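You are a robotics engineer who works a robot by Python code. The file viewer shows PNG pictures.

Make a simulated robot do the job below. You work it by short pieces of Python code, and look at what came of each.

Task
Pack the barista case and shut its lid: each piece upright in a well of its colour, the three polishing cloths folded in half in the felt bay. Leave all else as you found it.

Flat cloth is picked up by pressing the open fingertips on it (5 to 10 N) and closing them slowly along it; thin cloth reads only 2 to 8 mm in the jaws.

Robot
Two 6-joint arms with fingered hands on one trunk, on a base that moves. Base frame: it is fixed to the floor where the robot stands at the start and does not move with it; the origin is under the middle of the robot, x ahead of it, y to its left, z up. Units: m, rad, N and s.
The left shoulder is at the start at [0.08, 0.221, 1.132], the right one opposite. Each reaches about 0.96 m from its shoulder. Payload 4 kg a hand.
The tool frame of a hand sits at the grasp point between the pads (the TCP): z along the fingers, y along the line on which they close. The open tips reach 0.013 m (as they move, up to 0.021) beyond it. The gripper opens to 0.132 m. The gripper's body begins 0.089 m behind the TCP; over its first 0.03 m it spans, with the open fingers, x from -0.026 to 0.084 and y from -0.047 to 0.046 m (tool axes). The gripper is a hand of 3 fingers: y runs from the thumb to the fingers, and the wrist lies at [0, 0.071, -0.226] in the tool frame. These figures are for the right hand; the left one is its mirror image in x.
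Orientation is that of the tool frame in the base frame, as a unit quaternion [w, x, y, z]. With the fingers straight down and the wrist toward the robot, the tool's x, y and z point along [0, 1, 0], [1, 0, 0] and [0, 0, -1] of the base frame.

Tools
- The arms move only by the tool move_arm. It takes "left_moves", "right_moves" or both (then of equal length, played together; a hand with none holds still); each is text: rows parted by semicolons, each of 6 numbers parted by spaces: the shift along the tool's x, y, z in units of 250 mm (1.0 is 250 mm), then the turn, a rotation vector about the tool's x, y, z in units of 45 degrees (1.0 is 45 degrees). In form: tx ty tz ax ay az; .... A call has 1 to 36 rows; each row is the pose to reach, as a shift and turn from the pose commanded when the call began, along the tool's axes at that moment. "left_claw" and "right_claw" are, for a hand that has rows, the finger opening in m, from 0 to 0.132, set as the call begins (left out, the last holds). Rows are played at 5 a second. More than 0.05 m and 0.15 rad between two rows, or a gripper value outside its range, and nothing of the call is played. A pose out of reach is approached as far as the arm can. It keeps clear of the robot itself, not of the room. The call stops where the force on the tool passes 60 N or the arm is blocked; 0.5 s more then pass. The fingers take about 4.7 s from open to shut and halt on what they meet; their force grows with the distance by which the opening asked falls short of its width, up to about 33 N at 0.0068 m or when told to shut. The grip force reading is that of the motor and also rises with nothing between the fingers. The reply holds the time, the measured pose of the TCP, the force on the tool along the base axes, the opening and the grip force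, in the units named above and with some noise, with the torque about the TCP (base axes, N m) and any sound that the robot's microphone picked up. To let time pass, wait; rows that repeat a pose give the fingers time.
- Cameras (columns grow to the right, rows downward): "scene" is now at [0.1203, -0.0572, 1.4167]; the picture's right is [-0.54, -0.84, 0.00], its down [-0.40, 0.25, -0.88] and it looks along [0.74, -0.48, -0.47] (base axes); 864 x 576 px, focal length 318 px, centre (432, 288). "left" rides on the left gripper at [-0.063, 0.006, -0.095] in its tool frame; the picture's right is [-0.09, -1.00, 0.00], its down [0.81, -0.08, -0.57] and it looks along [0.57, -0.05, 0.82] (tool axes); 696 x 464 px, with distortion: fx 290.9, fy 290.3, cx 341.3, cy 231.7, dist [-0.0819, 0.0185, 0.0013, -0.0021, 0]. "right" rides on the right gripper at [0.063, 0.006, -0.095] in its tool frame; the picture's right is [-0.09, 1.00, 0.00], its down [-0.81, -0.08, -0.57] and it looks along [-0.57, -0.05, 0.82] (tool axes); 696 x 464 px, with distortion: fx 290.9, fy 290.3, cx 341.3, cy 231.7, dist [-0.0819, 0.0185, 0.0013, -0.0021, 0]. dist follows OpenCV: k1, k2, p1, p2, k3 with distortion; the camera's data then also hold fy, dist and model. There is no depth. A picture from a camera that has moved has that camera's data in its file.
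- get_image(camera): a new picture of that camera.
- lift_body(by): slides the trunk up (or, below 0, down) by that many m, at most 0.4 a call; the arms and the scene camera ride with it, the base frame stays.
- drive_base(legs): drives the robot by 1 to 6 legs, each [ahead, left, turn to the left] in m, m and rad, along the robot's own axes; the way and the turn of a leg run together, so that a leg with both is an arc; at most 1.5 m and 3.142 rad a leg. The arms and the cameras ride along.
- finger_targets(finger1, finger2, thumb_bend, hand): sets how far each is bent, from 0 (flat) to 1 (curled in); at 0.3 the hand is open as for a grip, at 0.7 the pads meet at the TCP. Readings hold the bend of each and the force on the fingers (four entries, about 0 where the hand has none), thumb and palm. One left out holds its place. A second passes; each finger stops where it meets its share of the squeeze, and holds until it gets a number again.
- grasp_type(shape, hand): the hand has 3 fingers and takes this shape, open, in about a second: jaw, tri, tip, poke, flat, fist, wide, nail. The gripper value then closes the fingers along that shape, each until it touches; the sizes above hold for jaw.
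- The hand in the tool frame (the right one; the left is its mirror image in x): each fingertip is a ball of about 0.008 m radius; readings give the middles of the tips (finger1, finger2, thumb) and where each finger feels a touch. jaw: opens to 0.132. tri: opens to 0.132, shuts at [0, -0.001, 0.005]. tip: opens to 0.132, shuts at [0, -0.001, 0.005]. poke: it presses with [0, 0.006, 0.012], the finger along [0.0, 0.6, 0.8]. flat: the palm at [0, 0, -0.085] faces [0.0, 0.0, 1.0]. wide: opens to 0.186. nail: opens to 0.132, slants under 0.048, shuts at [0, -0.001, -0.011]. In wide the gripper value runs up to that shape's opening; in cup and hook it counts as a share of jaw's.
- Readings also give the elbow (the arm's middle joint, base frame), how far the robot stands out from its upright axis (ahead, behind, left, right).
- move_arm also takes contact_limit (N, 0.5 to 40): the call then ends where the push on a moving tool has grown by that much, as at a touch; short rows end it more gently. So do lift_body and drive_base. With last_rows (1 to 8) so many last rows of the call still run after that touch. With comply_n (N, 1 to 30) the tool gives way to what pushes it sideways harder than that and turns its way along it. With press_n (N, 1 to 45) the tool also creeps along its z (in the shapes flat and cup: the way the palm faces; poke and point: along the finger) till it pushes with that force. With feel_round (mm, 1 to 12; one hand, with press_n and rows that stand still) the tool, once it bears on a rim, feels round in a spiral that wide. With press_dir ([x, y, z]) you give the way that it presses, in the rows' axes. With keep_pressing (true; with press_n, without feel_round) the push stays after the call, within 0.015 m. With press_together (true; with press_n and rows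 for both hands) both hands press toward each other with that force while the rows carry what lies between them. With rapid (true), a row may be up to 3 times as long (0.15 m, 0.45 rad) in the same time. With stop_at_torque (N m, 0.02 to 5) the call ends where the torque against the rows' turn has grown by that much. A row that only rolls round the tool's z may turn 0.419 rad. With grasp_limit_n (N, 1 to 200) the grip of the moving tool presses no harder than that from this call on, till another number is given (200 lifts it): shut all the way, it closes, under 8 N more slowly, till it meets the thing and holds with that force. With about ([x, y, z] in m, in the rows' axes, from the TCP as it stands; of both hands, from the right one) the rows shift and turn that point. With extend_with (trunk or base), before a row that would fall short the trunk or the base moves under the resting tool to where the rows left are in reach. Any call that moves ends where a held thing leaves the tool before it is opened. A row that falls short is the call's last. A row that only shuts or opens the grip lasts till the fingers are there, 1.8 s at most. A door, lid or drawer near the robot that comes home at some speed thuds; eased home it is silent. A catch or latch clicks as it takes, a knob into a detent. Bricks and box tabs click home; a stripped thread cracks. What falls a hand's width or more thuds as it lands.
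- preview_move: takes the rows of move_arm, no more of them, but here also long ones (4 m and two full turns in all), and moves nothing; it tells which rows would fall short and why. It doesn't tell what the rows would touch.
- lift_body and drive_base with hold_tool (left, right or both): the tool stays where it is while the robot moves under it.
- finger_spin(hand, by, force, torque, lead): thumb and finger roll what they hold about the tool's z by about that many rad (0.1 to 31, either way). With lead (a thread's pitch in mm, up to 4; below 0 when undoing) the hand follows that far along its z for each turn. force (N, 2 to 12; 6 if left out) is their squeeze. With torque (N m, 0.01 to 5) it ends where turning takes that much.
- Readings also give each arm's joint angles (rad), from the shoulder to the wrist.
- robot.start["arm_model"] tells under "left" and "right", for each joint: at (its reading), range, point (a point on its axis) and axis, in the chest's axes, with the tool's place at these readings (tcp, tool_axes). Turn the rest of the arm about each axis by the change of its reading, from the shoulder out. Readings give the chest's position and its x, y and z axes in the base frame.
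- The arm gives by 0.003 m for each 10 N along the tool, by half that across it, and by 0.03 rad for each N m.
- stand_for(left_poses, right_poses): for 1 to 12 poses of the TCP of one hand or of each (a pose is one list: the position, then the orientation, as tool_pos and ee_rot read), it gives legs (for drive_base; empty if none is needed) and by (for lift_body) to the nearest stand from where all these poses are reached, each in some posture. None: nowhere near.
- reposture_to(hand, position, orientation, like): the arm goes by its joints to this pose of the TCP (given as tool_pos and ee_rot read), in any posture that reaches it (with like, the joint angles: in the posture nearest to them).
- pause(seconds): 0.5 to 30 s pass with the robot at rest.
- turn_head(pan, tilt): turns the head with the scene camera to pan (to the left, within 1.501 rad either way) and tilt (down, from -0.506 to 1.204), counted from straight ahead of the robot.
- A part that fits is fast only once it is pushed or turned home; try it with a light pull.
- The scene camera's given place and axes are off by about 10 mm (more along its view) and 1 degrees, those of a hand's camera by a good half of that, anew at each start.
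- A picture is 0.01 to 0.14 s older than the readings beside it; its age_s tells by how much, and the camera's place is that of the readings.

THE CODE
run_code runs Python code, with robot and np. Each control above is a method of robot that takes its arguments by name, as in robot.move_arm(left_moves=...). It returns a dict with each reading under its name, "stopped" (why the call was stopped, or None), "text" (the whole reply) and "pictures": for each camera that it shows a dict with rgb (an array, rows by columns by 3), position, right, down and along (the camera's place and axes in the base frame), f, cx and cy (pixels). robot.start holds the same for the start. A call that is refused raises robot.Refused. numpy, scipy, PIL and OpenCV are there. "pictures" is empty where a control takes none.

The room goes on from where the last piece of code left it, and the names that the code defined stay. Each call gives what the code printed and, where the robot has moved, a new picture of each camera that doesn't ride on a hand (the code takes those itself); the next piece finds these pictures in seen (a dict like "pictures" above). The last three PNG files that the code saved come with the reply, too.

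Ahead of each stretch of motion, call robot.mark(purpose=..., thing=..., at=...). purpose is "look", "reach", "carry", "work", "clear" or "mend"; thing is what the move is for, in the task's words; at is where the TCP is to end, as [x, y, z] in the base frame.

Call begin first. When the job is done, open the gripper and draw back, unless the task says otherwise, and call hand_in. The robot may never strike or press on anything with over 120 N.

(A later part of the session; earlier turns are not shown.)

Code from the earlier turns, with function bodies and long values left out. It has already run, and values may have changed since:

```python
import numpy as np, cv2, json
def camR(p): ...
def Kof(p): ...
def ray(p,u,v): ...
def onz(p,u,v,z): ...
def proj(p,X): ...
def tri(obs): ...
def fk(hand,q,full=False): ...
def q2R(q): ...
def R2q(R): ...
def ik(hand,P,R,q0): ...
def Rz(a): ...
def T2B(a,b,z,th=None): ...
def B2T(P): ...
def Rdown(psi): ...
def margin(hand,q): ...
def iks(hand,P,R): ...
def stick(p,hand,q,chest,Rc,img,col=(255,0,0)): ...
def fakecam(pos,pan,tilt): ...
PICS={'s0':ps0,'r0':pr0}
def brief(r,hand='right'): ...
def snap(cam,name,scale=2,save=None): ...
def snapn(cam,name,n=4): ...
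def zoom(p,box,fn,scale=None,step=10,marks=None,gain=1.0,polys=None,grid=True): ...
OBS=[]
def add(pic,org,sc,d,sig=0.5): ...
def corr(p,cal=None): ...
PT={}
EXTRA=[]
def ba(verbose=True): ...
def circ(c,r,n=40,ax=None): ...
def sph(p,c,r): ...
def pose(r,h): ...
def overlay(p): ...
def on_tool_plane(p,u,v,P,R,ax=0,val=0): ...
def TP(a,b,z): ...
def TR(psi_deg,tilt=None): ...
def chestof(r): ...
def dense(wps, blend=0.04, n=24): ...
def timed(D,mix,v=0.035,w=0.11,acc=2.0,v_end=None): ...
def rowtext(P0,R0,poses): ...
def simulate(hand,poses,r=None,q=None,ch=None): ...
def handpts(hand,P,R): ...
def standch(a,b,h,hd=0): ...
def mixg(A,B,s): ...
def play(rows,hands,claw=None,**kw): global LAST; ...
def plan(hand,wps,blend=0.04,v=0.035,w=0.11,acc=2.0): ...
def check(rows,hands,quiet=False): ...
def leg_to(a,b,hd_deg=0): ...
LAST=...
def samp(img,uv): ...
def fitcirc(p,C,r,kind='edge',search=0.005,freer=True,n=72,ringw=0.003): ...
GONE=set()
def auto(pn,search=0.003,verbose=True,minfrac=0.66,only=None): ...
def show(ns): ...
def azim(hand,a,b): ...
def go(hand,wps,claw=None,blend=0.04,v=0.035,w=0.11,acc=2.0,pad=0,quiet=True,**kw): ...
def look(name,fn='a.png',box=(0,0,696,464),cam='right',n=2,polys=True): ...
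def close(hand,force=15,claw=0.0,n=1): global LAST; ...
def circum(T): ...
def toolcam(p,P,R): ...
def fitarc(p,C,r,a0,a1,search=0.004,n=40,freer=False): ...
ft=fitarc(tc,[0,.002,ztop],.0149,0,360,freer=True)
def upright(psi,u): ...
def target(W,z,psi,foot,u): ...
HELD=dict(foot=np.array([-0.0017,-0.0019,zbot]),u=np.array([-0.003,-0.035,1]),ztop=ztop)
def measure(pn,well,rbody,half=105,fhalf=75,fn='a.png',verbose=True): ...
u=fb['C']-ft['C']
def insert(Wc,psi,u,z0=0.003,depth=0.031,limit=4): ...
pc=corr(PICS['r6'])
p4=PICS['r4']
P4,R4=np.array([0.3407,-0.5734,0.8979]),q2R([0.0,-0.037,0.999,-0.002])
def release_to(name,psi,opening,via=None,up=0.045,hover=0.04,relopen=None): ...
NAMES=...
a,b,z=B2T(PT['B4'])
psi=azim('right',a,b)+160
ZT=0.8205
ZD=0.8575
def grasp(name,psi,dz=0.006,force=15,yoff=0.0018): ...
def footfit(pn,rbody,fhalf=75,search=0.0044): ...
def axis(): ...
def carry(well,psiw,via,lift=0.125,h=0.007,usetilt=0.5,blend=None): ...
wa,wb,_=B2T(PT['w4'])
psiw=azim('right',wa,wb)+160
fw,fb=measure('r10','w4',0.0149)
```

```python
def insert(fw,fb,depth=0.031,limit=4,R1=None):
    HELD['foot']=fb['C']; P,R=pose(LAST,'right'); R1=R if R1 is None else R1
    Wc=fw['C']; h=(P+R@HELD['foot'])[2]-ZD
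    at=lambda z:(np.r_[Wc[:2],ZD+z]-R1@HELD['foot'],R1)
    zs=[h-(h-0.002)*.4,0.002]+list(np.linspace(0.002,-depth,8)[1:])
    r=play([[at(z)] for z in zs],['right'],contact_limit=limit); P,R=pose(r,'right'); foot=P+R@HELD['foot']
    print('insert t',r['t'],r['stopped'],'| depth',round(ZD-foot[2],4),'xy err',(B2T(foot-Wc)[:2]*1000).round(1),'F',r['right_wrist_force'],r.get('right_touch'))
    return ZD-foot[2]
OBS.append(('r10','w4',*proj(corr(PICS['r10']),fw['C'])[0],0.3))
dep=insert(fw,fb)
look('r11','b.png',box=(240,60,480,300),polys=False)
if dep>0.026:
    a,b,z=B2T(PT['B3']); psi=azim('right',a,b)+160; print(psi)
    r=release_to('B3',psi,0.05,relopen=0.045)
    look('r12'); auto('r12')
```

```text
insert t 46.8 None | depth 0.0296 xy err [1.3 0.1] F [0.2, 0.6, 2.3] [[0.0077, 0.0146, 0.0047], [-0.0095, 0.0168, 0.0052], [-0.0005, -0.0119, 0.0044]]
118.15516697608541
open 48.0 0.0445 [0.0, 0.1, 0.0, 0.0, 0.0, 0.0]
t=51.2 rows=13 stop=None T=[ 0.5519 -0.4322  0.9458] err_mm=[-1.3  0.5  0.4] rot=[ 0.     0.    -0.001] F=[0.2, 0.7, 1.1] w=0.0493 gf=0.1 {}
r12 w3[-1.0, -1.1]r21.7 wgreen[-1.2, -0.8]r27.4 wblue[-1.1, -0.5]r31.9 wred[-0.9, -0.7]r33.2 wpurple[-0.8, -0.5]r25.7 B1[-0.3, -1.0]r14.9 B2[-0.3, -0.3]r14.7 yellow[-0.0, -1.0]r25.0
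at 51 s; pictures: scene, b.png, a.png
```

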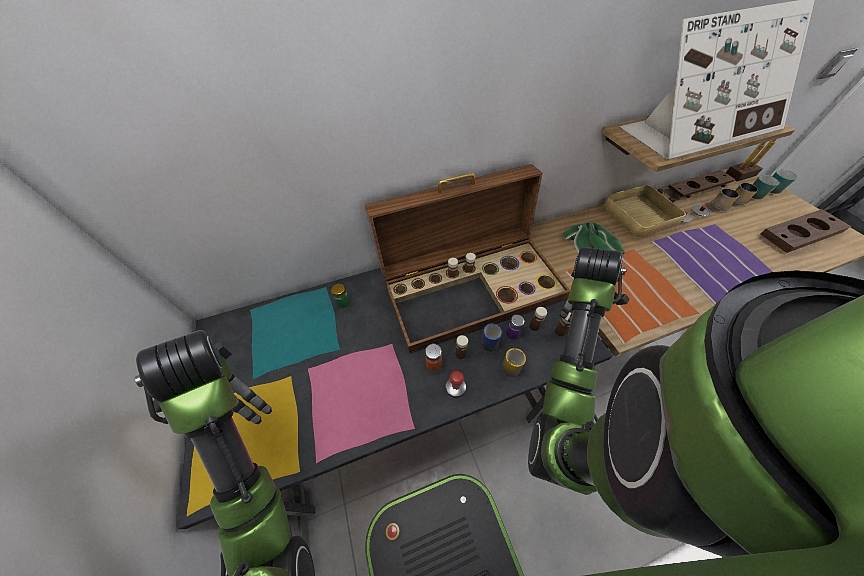

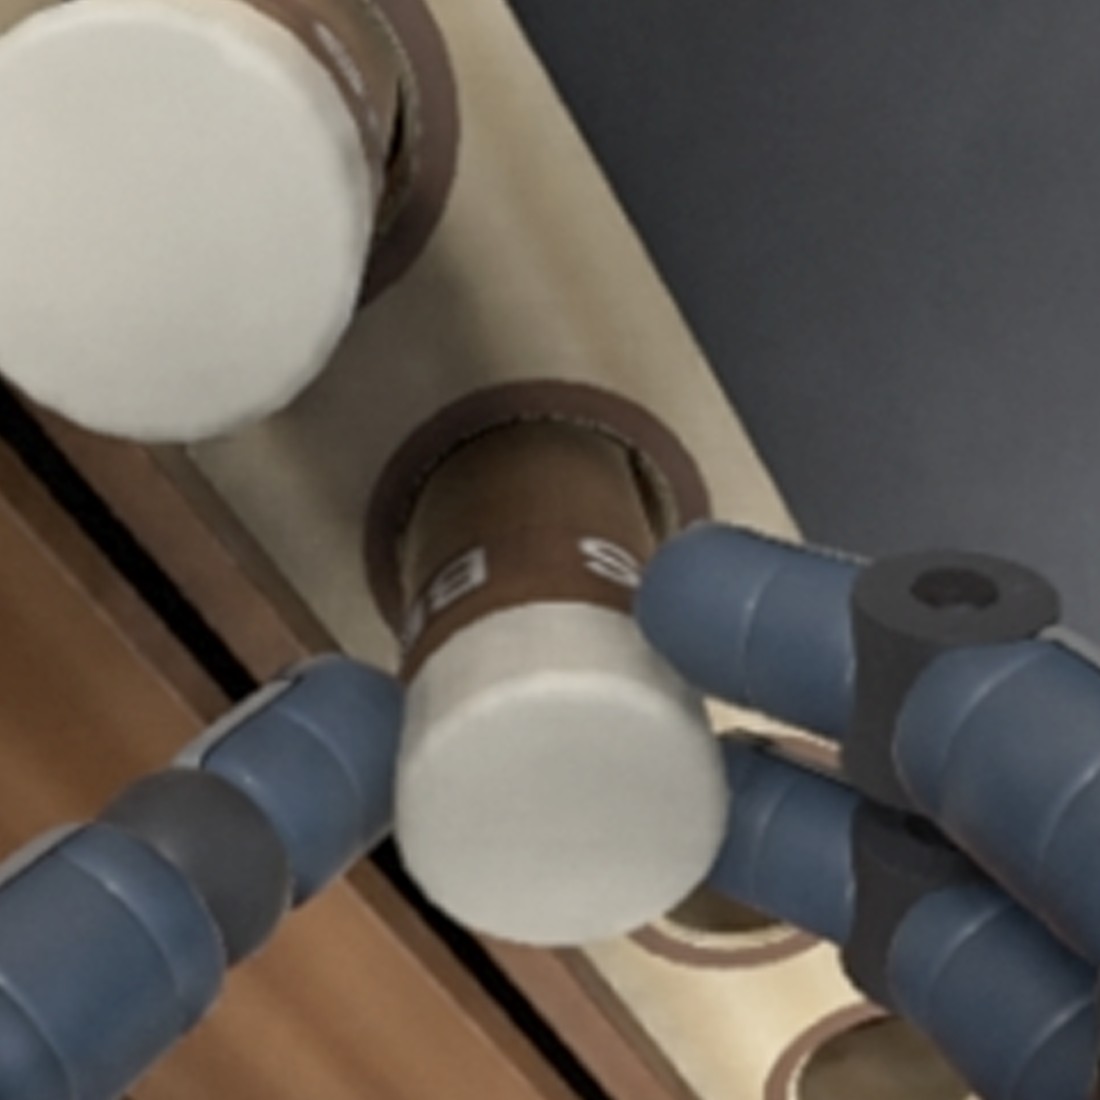

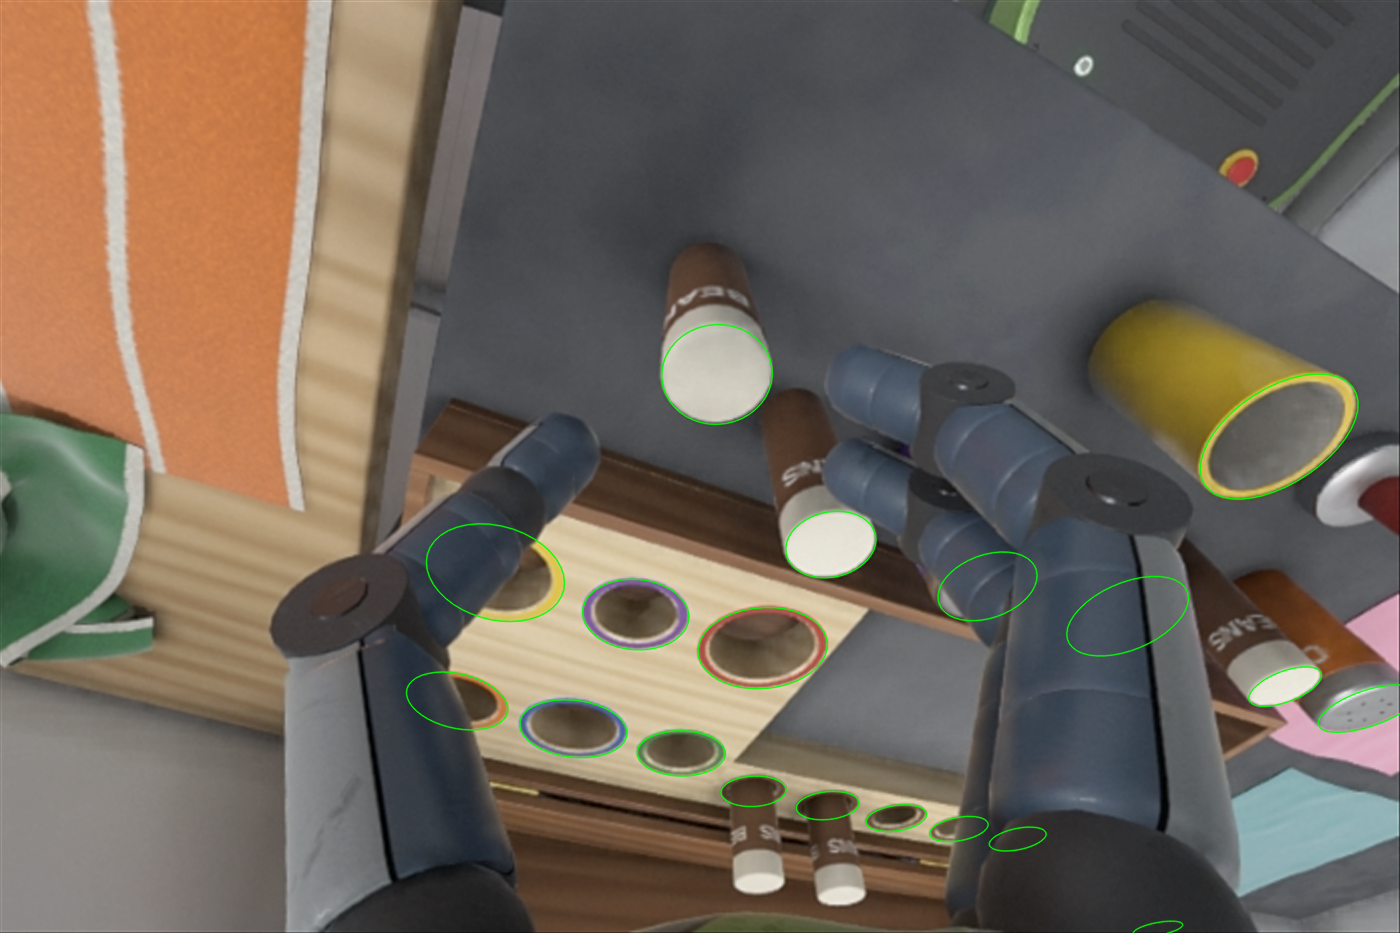

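```python
GONE.update(['w5','w4'])
NP=[20]
def pn():
    NP[0]+=1; return f'r{NP[0]}'
def pick_and_carry(name,psi,well,rbody,via,rel=160,force=15,dz=0.006,psiw=None,lift=0.125,yoff=0.0018,h=0.007,half=105):
    global PSIW
    grasp(name,psi,dz,force,yoff)
    HELD['c']=(HELD['c']+np.array([-0.0005,yoff]))/2; HELD['foot'][:2]=HELD['c']
    k=pn(); look(k,'c.png',box=(200,60,520,330),polys=False); fb=footfit(k,rbody); print('foot',fb['C'],fb['frac'])
    if fb['frac']>0.5: HELD['foot']=fb['C']
    wa,wb,_=B2T(PT[well]); PSIW=azim('right',wa,wb)+rel if psiw is None else psiw
    r=carry(well,PSIW,lambda Pt,Rt:[(TP(*v[:3]),TR(PSIW+v[3])) for v in via]+[(Pt+TP(-0.025,0,0.025),Rt)],lift=lift,h=h)
    k=pn(); look(k,fn=None); HELD['pic']=k; HELD['well']=well
    return measure(k,well,rbody,half=half)
fw,fb=pick_and_carry('B3',psi,'w3',0.0149,[(0.67,-0.28,1.01,-14)])
```

```text
t=52.5 rows=4 stop=None T=[ 0.5531 -0.4323  0.8998] err_mm=[ 0.1 -0.   0.4] rot=[-0.001  0.002 -0.001] F=[0.0, 0.2, 1.2] w=0.0493 gf=0.0 {}
close t 54.2 None w 0.0224 gf 15.0 ff [7.5, 6.8, 0.0, 0.0, 14.6, 0.1] F [0.1, 0.1, 0.9] tips [[0.0123, 0.017, 0.0047], [-0.0119, 0.0189, 0.0047], [0.0009, -0.0191, 0.003]]
touch [[0.0087, 0.0129, 0.0049], [-0.0087, 0.0146, 0.0047], [0.0, -0.0134, 0.0035]] centre [-0.0012  0.0016] r 0.015
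foot [-0.0011 -0.0011  0.0786] 0.9
t=58.1 rows=18 stop=None T=[ 0.8435 -0.1518  0.9439] err_mm=[ 0.3 -0.2  0.8] rot=[-0.003 -0.    -0.002] F=[-0.3, 0.7, -0.3] w=0.0218 gf=15.1 {}
well [ 0.8434 -0.1504  0.8575] vs model [0.1555 0.1823 0.    ] 0.8833333333333333 | foot tool [ 0.0002 -0.0013  0.0786] 0.875 | foot-well mm [-0.1638 -1.941   7.749 ]
at 58 s; pictures: scene, c.png, a.png
```

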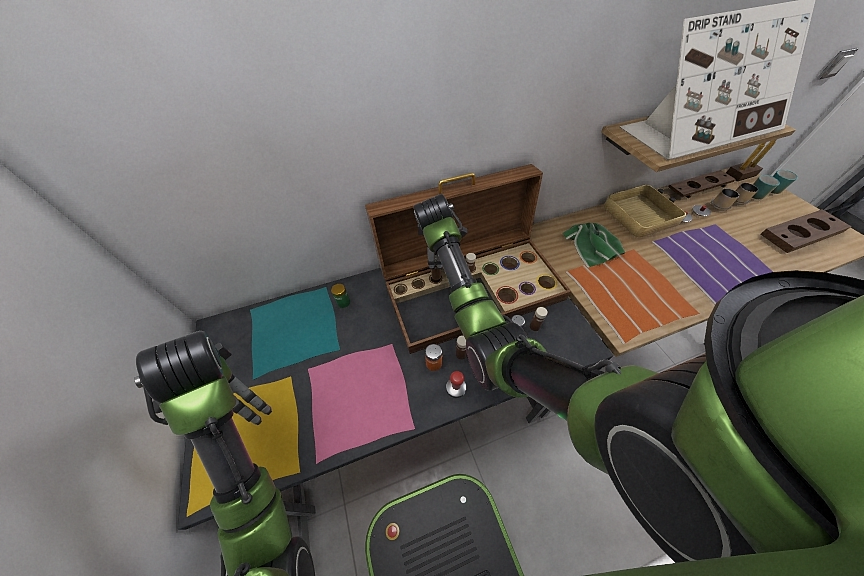

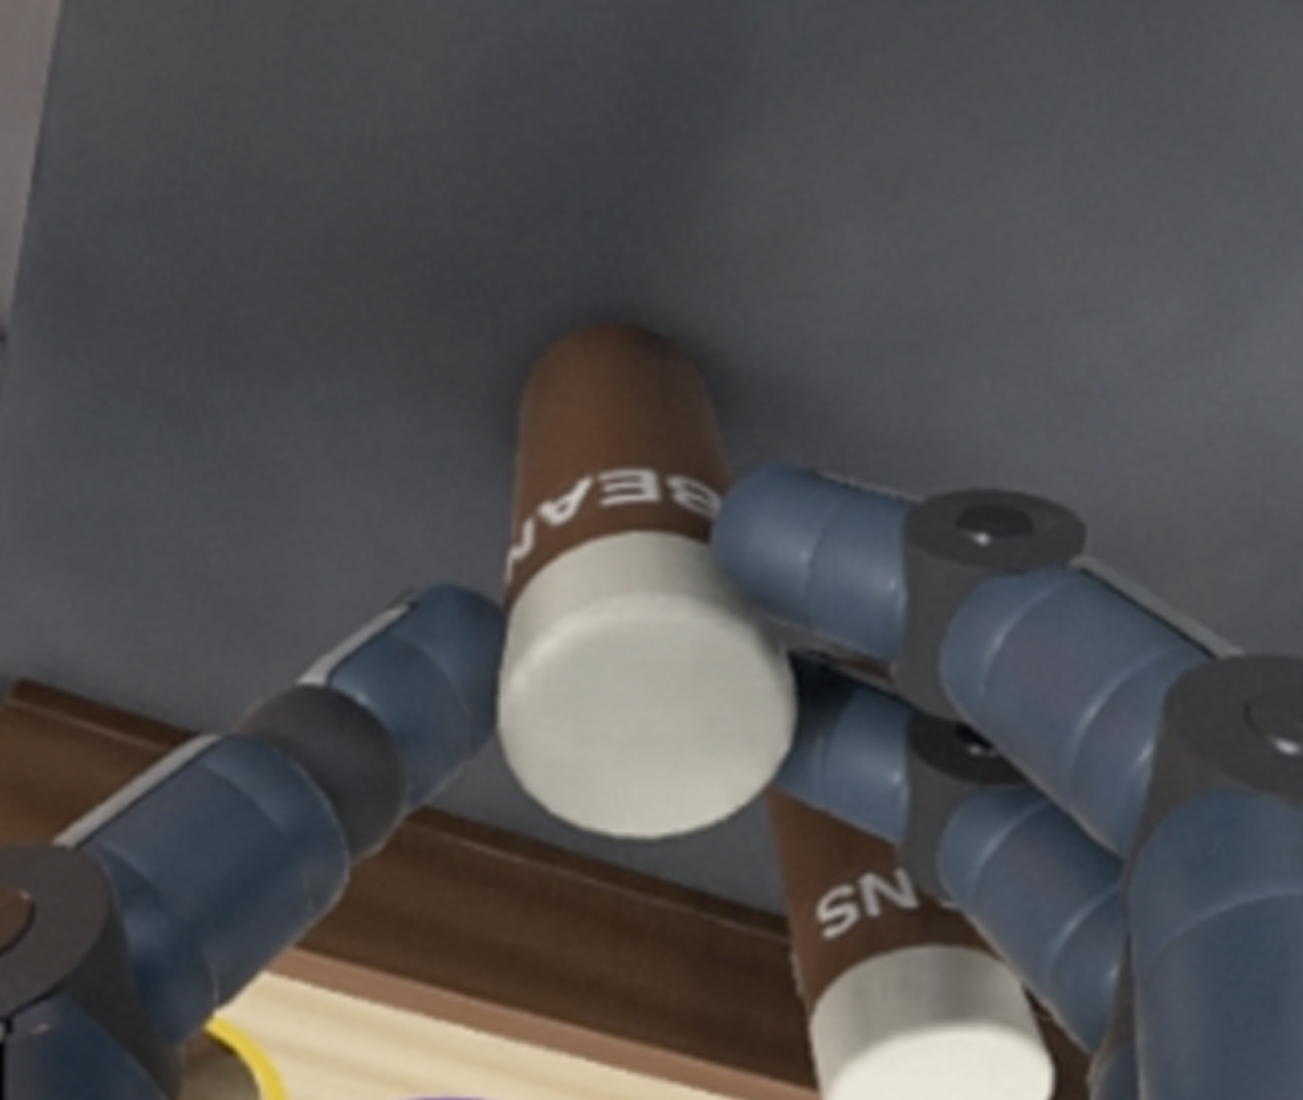

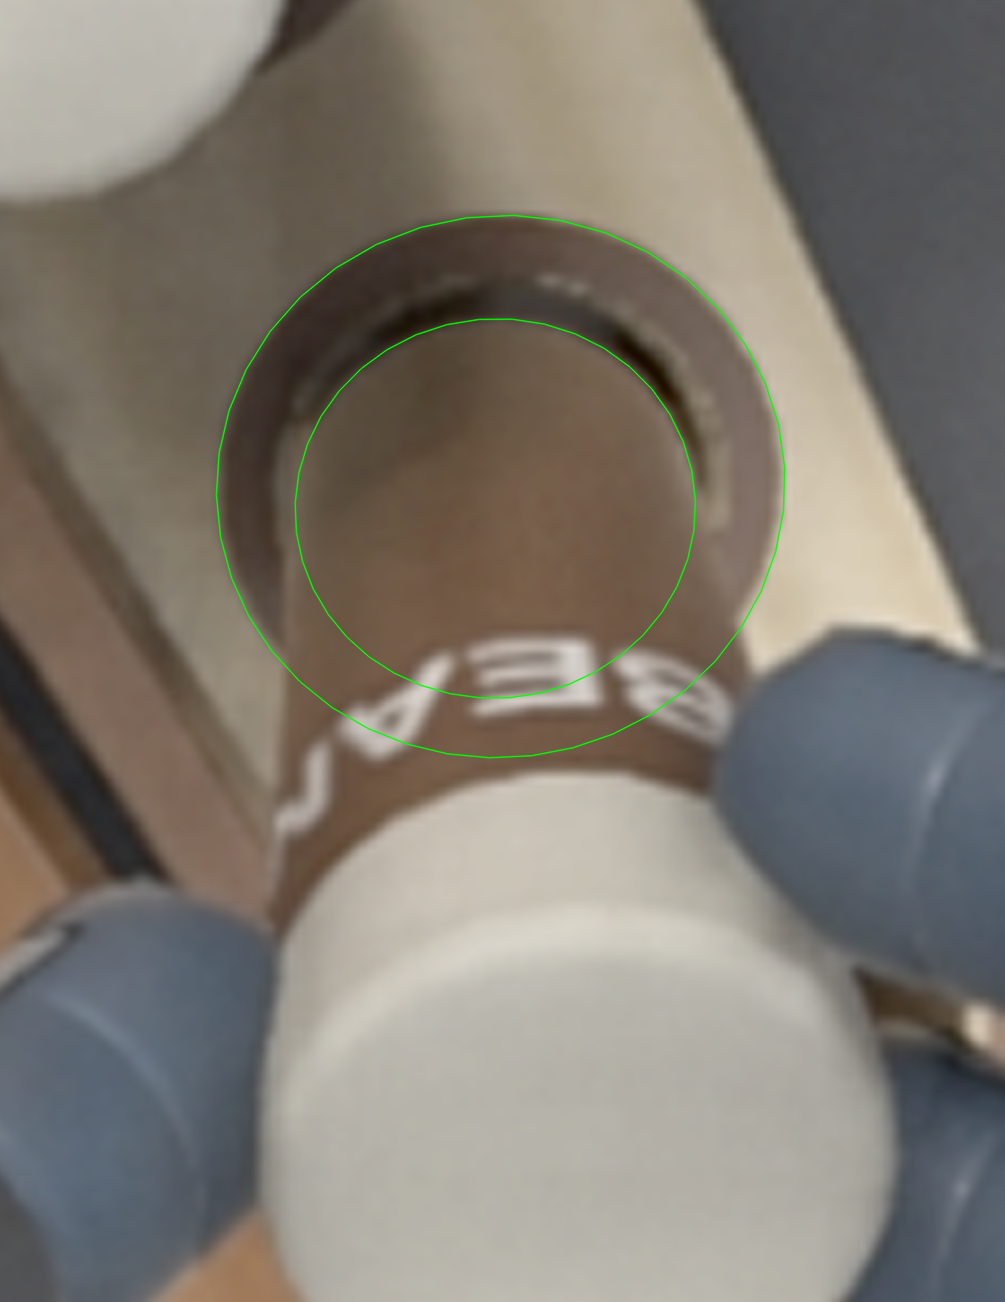

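```python
def finish(fw,fb,nxt,opening,relopen,rel=160,psi_=None,depth=0.031,up=0.045,hover=0.04,via=None,limit=4):
    global psi
    OBS.append((HELD['pic'],HELD['well'],*proj(corr(PICS[HELD['pic']]),fw['C'])[0],0.3))
    dep=insert(fw,fb,depth,limit); GONE.add(HELD['well'])
    look(pn(),'b.png',box=(200,40,520,320),polys=False)
    if dep>0.026 and nxt:
        a,b,z=B2T(PT[nxt]); psi=azim('right',a,b)+rel if psi_ is None else psi_; print('psi',psi)
        release_to(nxt,psi,opening,relopen=relopen,up=up,hover=hover,via=via)
        k=pn(); look(k); auto(k); return k
k=finish(fw,fb,'B2',0.048,0.045,rel=164)
```

```text
insert t 60.8 stopped in row 9 (right hand): the force on the tool changed by as much as was asked; the commanded pose now lies on the row's line, as far along as the tool got | depth 0.0287 xy err [0.7 0. ] F [-0.1, 0.5, 1.5] [[0.0076, 0.0129, 0.005], [-0.0084, 0.0143, 0.0049], [-0.0007, -0.0141, 0.0029]]
psi 131.49838869938202
open 62.0 0.0439 [0.0, 0.0, 0.0, 0.0, 0.0, 0.2]
t=65.0 rows=12 stop=None T=[ 0.5947 -0.3729  0.9456] err_mm=[-0.1 -0.7  0.1] rot=[0.006 0.001 0.005] F=[-0.4, 0.3, 1.0] w=0.0469 gf=0.2 {}
r24 w1[-0.0, -1.0]r21.7 w2[0.1, -0.1]r21.7 wgreen[-0.8, -0.5]r27.4 worange[-0.7, 0.1]r29.0 wred[-0.4, -0.3]r33.2 wyellow[0.2, 0.1]r31.7 B2[-0.0, -0.3]r14.9 yellow[0.7, -0.6]r24.9
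at 65 s; pictures: scene, b.png, a.png
```

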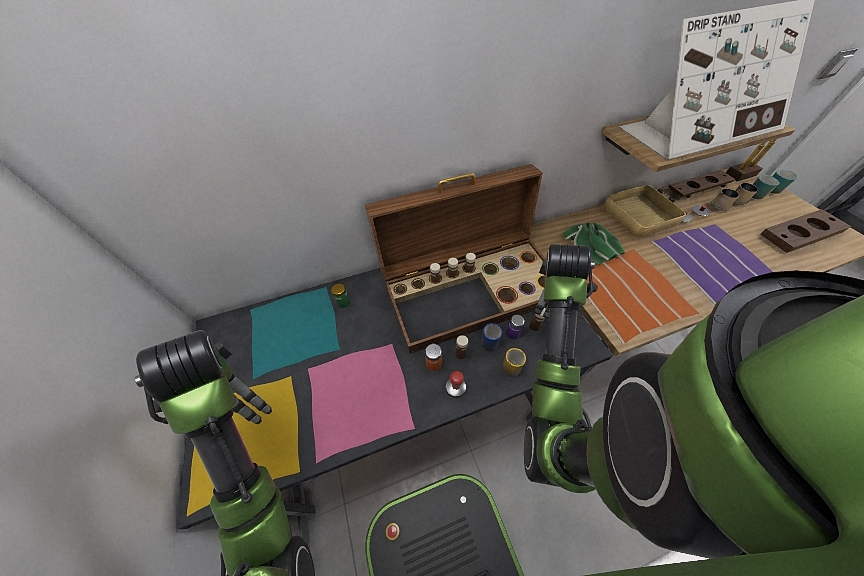

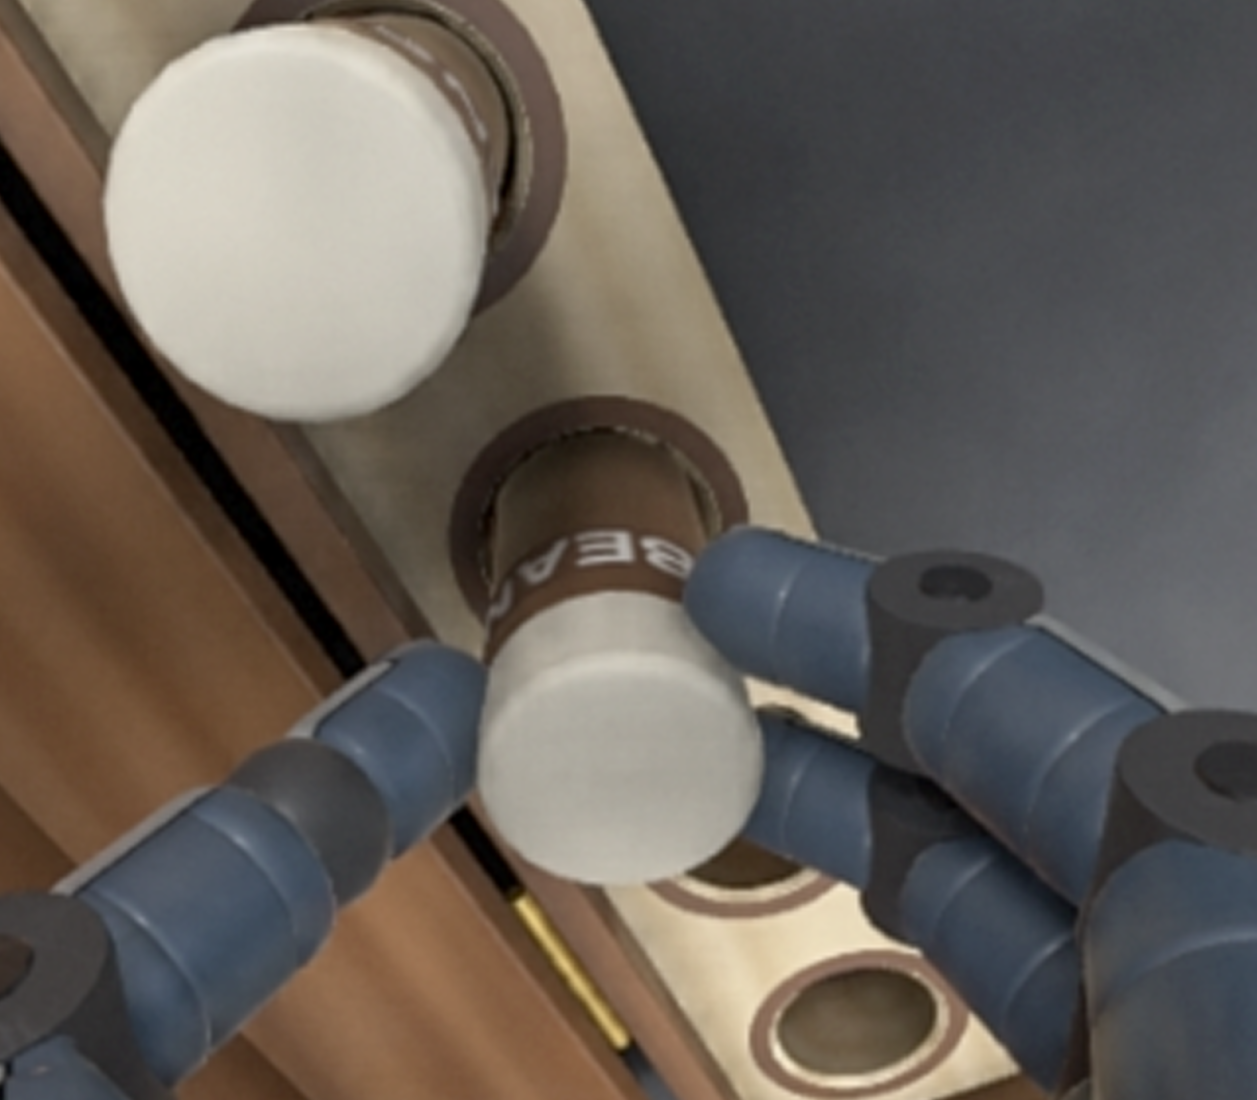

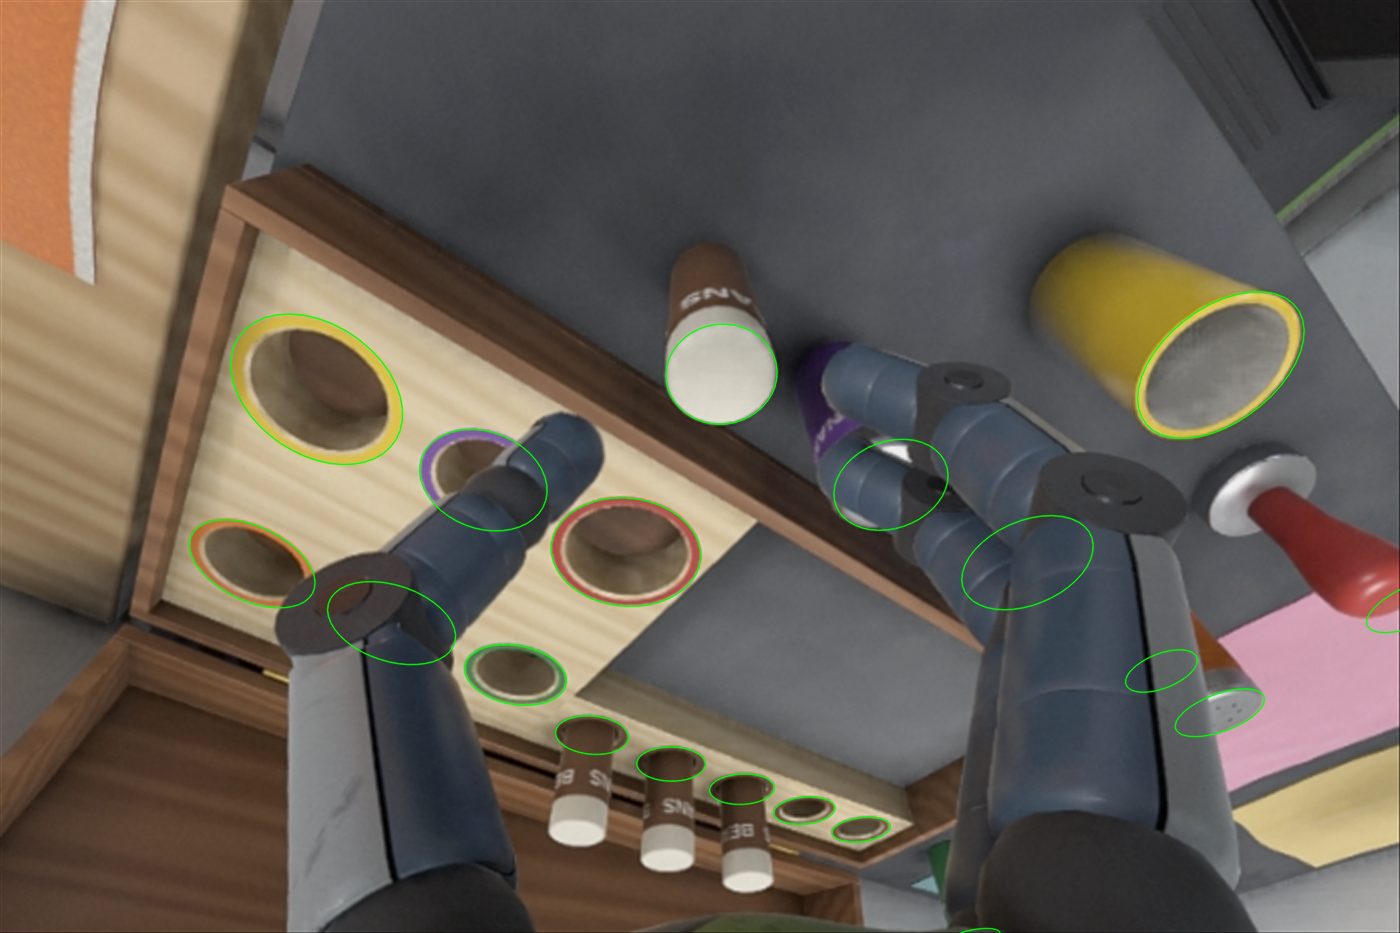

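```python
fw,fb=pick_and_carry('B2',psi,'w2',0.0149,[(0.70,-0.24,1.0,-14)],lift=0.115)
```

```text
t=66.3 rows=4 stop=None T=[ 0.5946 -0.3723  0.899 ] err_mm=[ 0.1 -0.4 -0.5] rot=[-0.003  0.005 -0.002] F=[0.4, 0.7, 0.7] w=0.0469 gf=0.1 {}
close t 68.0 None w 0.0224 gf 14.8 ff [6.3, 7.7, 0.1, 0.0, 13.9, 0.1] F [0.5, 0.2, 0.8] tips [[0.0119, 0.0175, 0.0047], [-0.0115, 0.0186, 0.0049], [-0.0003, -0.0192, 0.0031]]
touch [[0.0076, 0.013, 0.0049], [-0.0096, 0.0138, 0.0047], [0.0004, -0.0133, 0.0037]] centre [-0.0016  0.0014] r 0.0148
foot [-0.0006 -0.0005  0.0782] 0.925
t=71.8 rows=17 stop=None T=[ 0.8438 -0.0933  0.9444] err_mm=[0.5 0.1 1.7] rot=[ 0.    -0.006 -0.004] F=[-0.7, 0.0, 0.6] w=0.0228 gf=14.4 {}
well [ 0.8433 -0.0912  0.8573] vs model [0.3136 1.2307 0.    ] 0.9666666666666667 | foot tool [-0.0004 -0.      0.0782] 0.825 | foot-well mm [ 0.1092 -1.1445  8.9306]
at 72 s; pictures: scene, c.png, a.png
```

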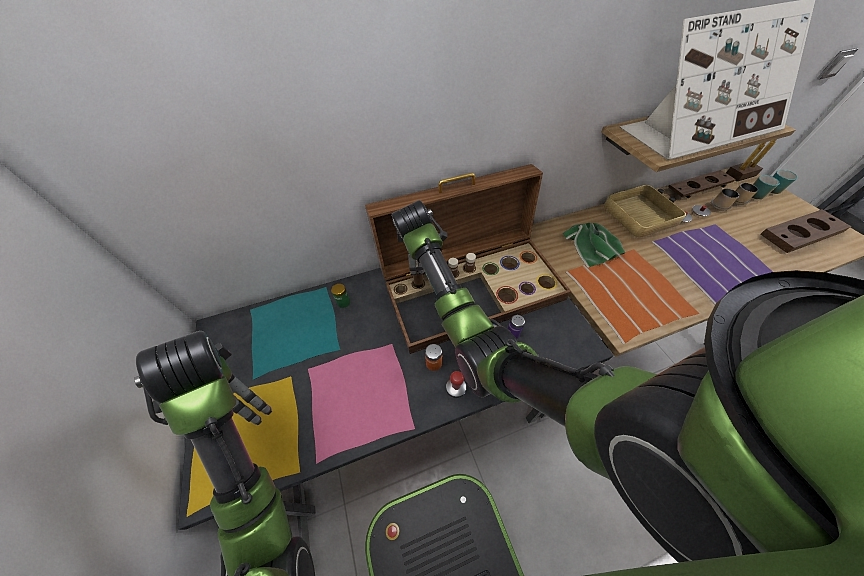

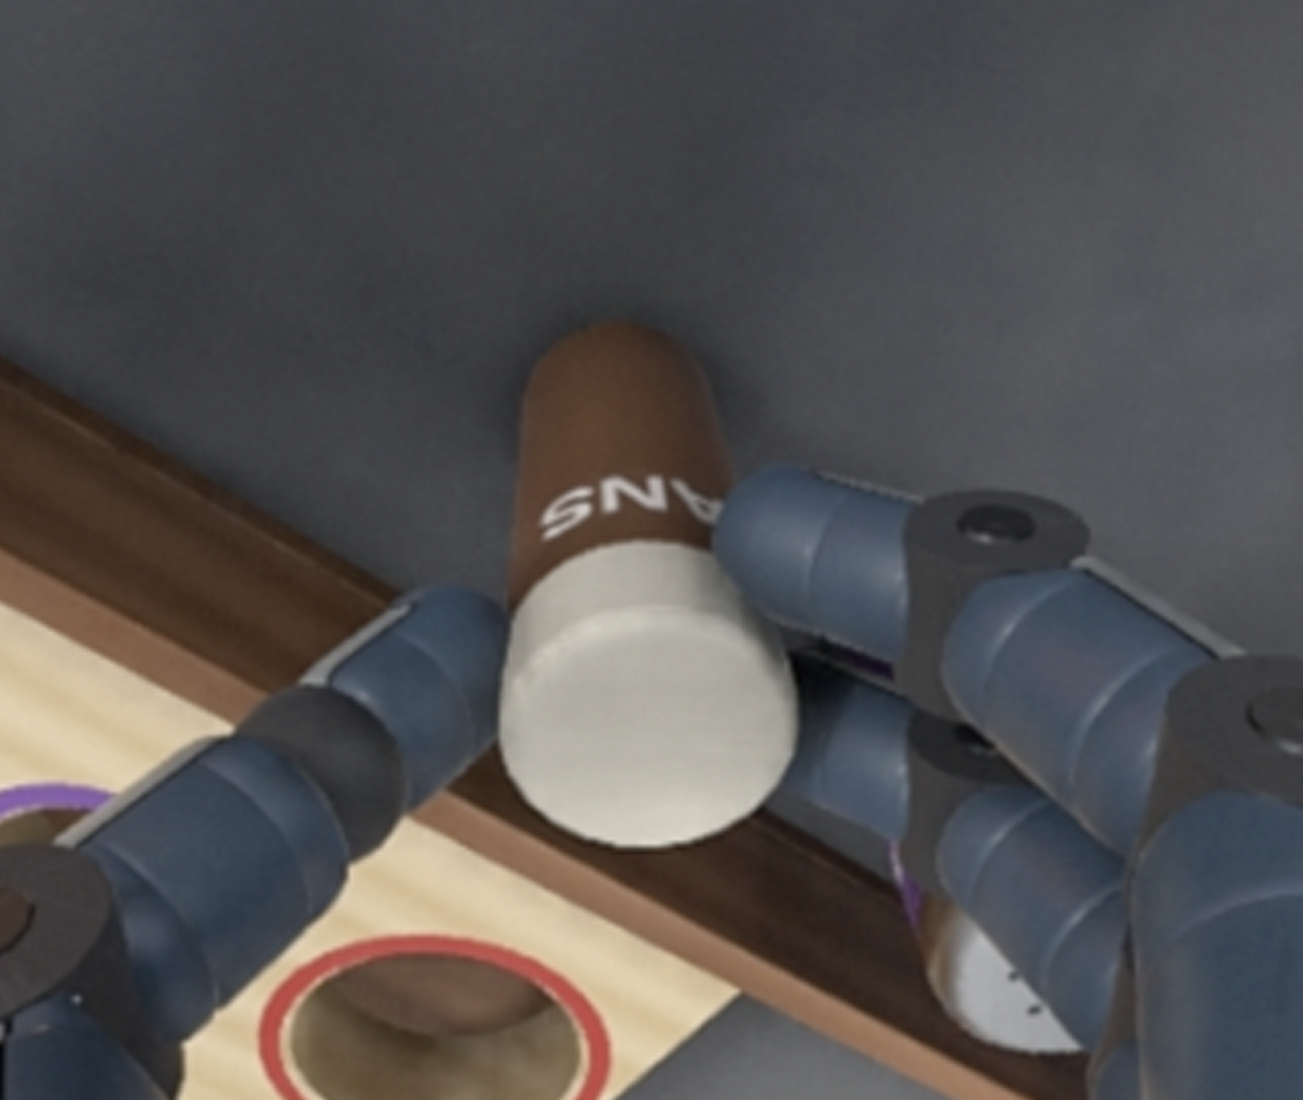

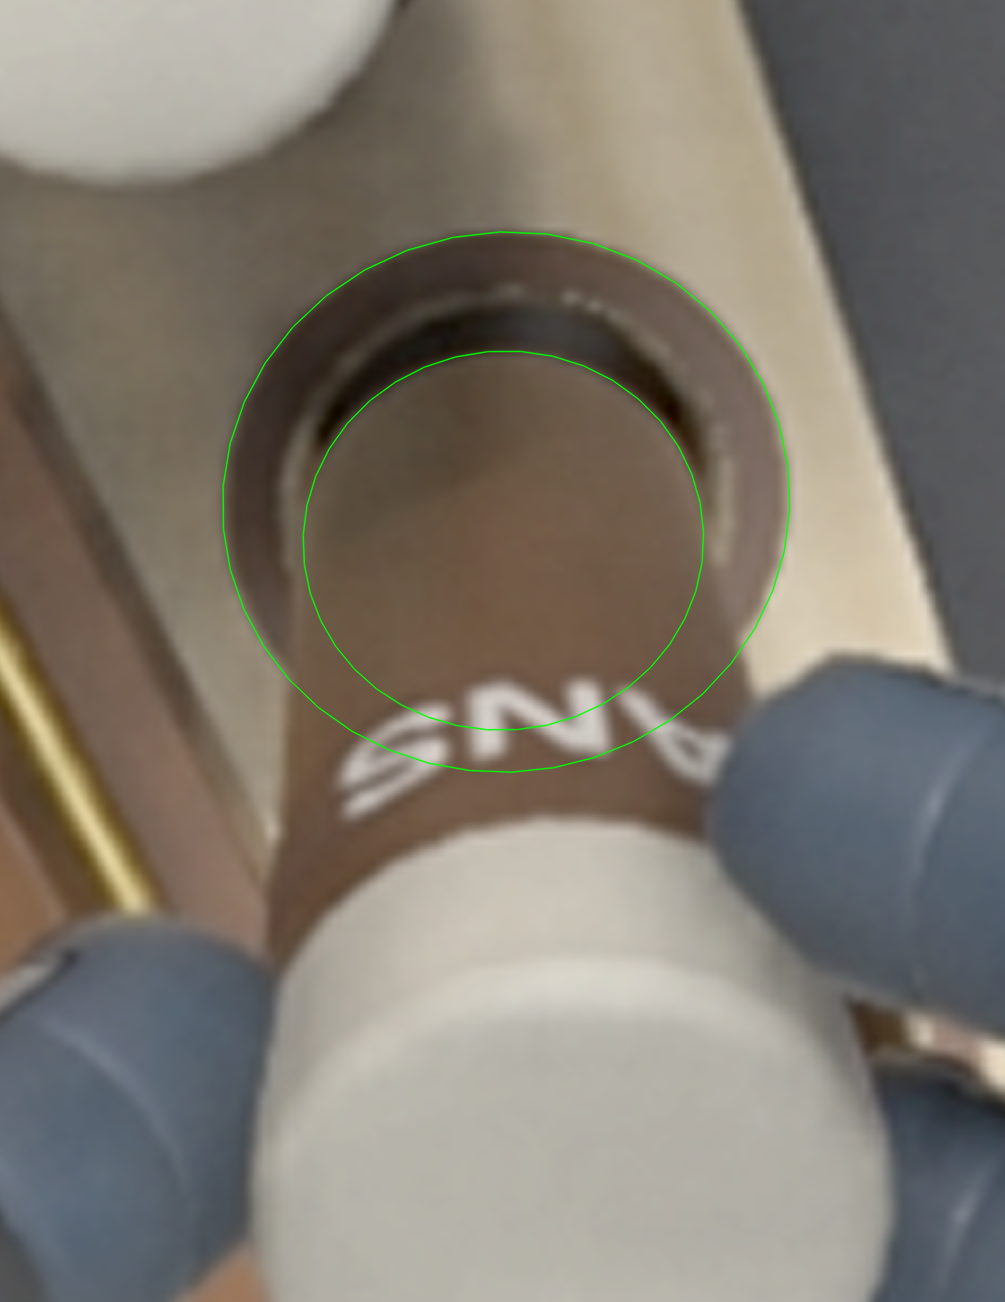

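```python
k=finish(fw,fb,'B1',0.048,0.045,rel=162,depth=0.030)
```

```text
insert t 74.8 None | depth 0.0299 xy err [ 0.6 -0.4] F [-0.6, 0.6, 3.7] [[0.0076, 0.0127, 0.0038], [-0.0089, 0.0135, 0.0045], [0.0, -0.0122, 0.0036]]
psi 161.80932254512265
open 76.7 0.0452 [0.1, 0.0, 0.0, 0.0, 0.0, 0.0]
t=79.2 rows=10 stop=None T=[ 0.5907 -0.1335  0.9464] err_mm=[ 0.7 -0.5  1.4] rot=[-0.003  0.006  0.002] F=[0.7, 0.5, 0.4] w=0.0486 gf=0.0 {}
r28
at 79 s; pictures: scene, b.png, a.png
```

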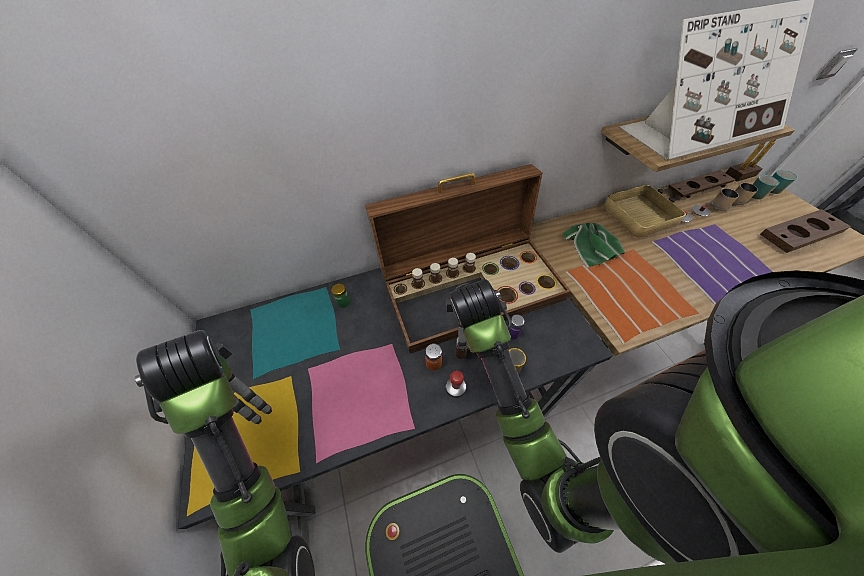

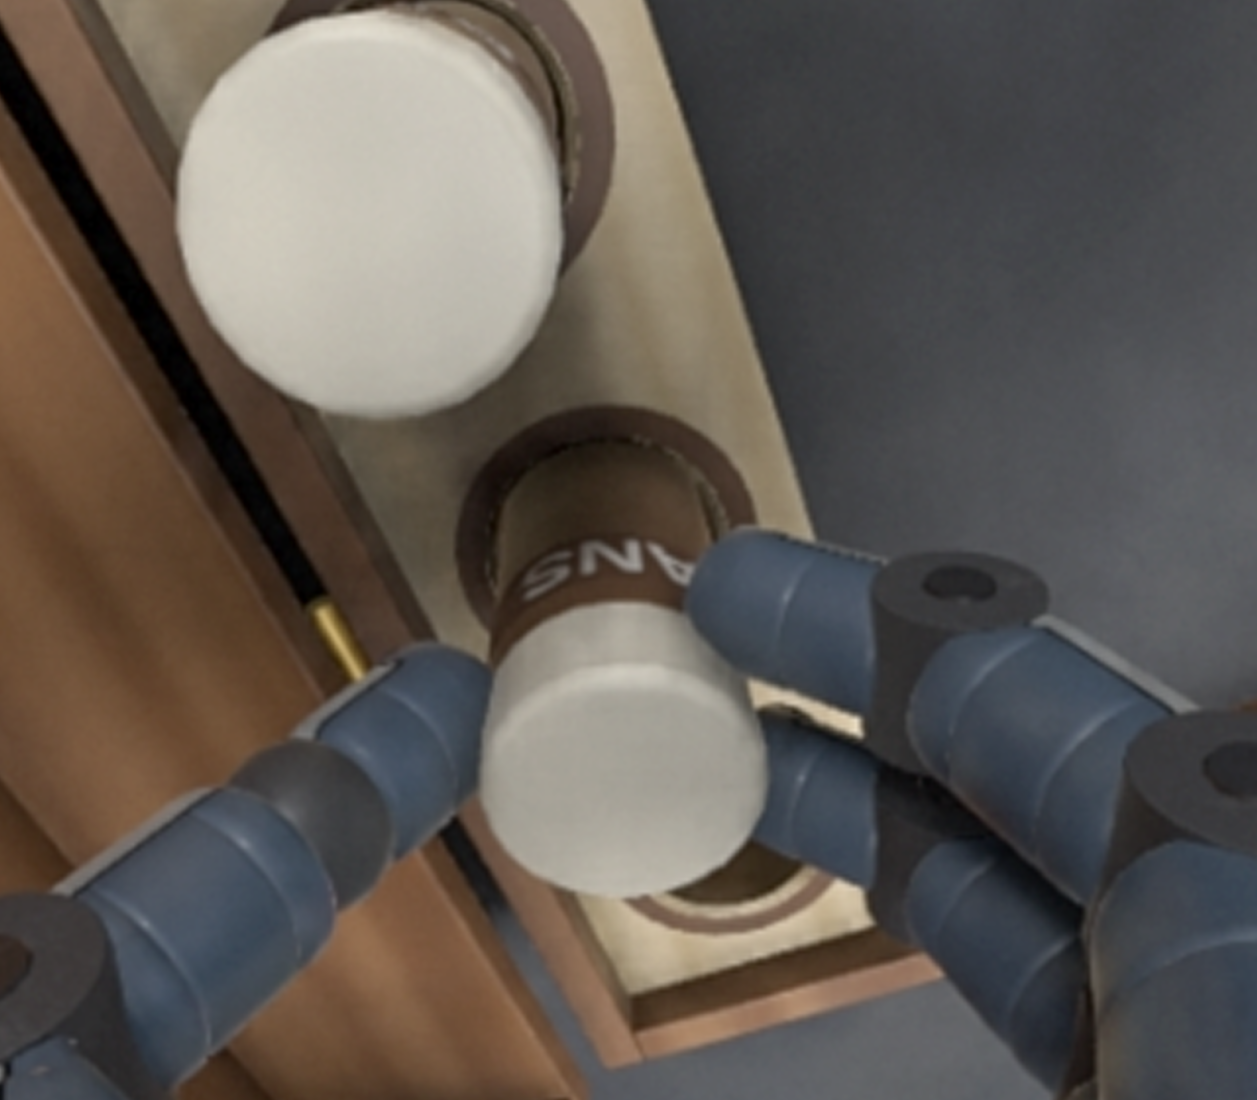

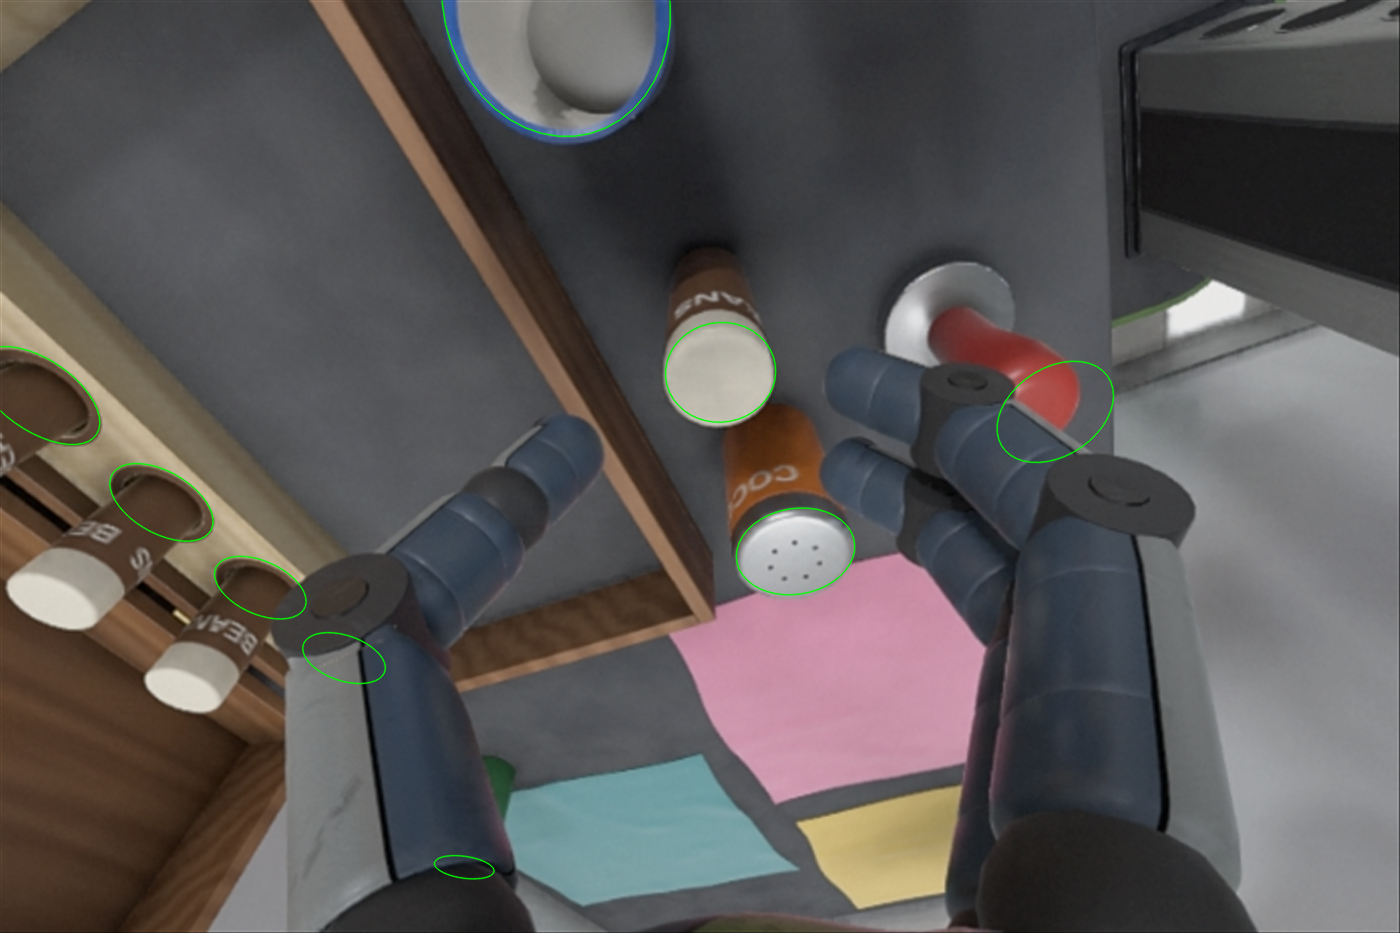

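```python
PT['B1']=PT['B1']+TP(0,0.0006,0)
fw,fb=pick_and_carry('B1',psi,'w1',0.0149,[(0.71,-0.09,0.98,0)],lift=0.088,psiw=163)
```

```text
t=80.4 rows=4 stop=None T=[ 0.5895 -0.1323  0.8992] err_mm=[-0.1  0.   0.2] rot=[ 0.004 -0.001  0.002] F=[-0.2, 0.4, 0.1] w=0.0486 gf=0.0 {}
close t 82.6 None w 0.0248 gf 10.5 ff [3.7, 4.4, 0.0, 0.0, 8.2, 0.1] F [-0.4, 0.8, -0.2] tips [[0.0123, 0.017, 0.0048], [-0.0116, 0.0178, 0.0047], [0.0004, -0.0212, 0.0033]]
touch [[0.0088, 0.0119, 0.0059], [-0.0077, 0.0131, 0.0053], [0.0001, -0.0156, 0.0038]] centre [-0.0004 -0.0003] r 0.0153
foot [ 0.001  -0.0011  0.0788] 0.875
t=85.5 rows=13 stop=None T=[ 0.8422 -0.0339  0.9425] err_mm=[ 0.2 -0.5 -0.8] rot=[-0.007  0.005  0.   ] F=[-0.2, 0.4, 0.1] w=0.0245 gf=10.5 {}
well [ 0.8429 -0.0327  0.8574] vs model [0.8289 0.8554 0.    ] 0.9333333333333333 | foot tool [ 0.001  -0.0014  0.0788] 0.8 | foot-well mm [-0.6706 -2.0341  6.298 ]
at 86 s; pictures: scene, c.png, a.png
```

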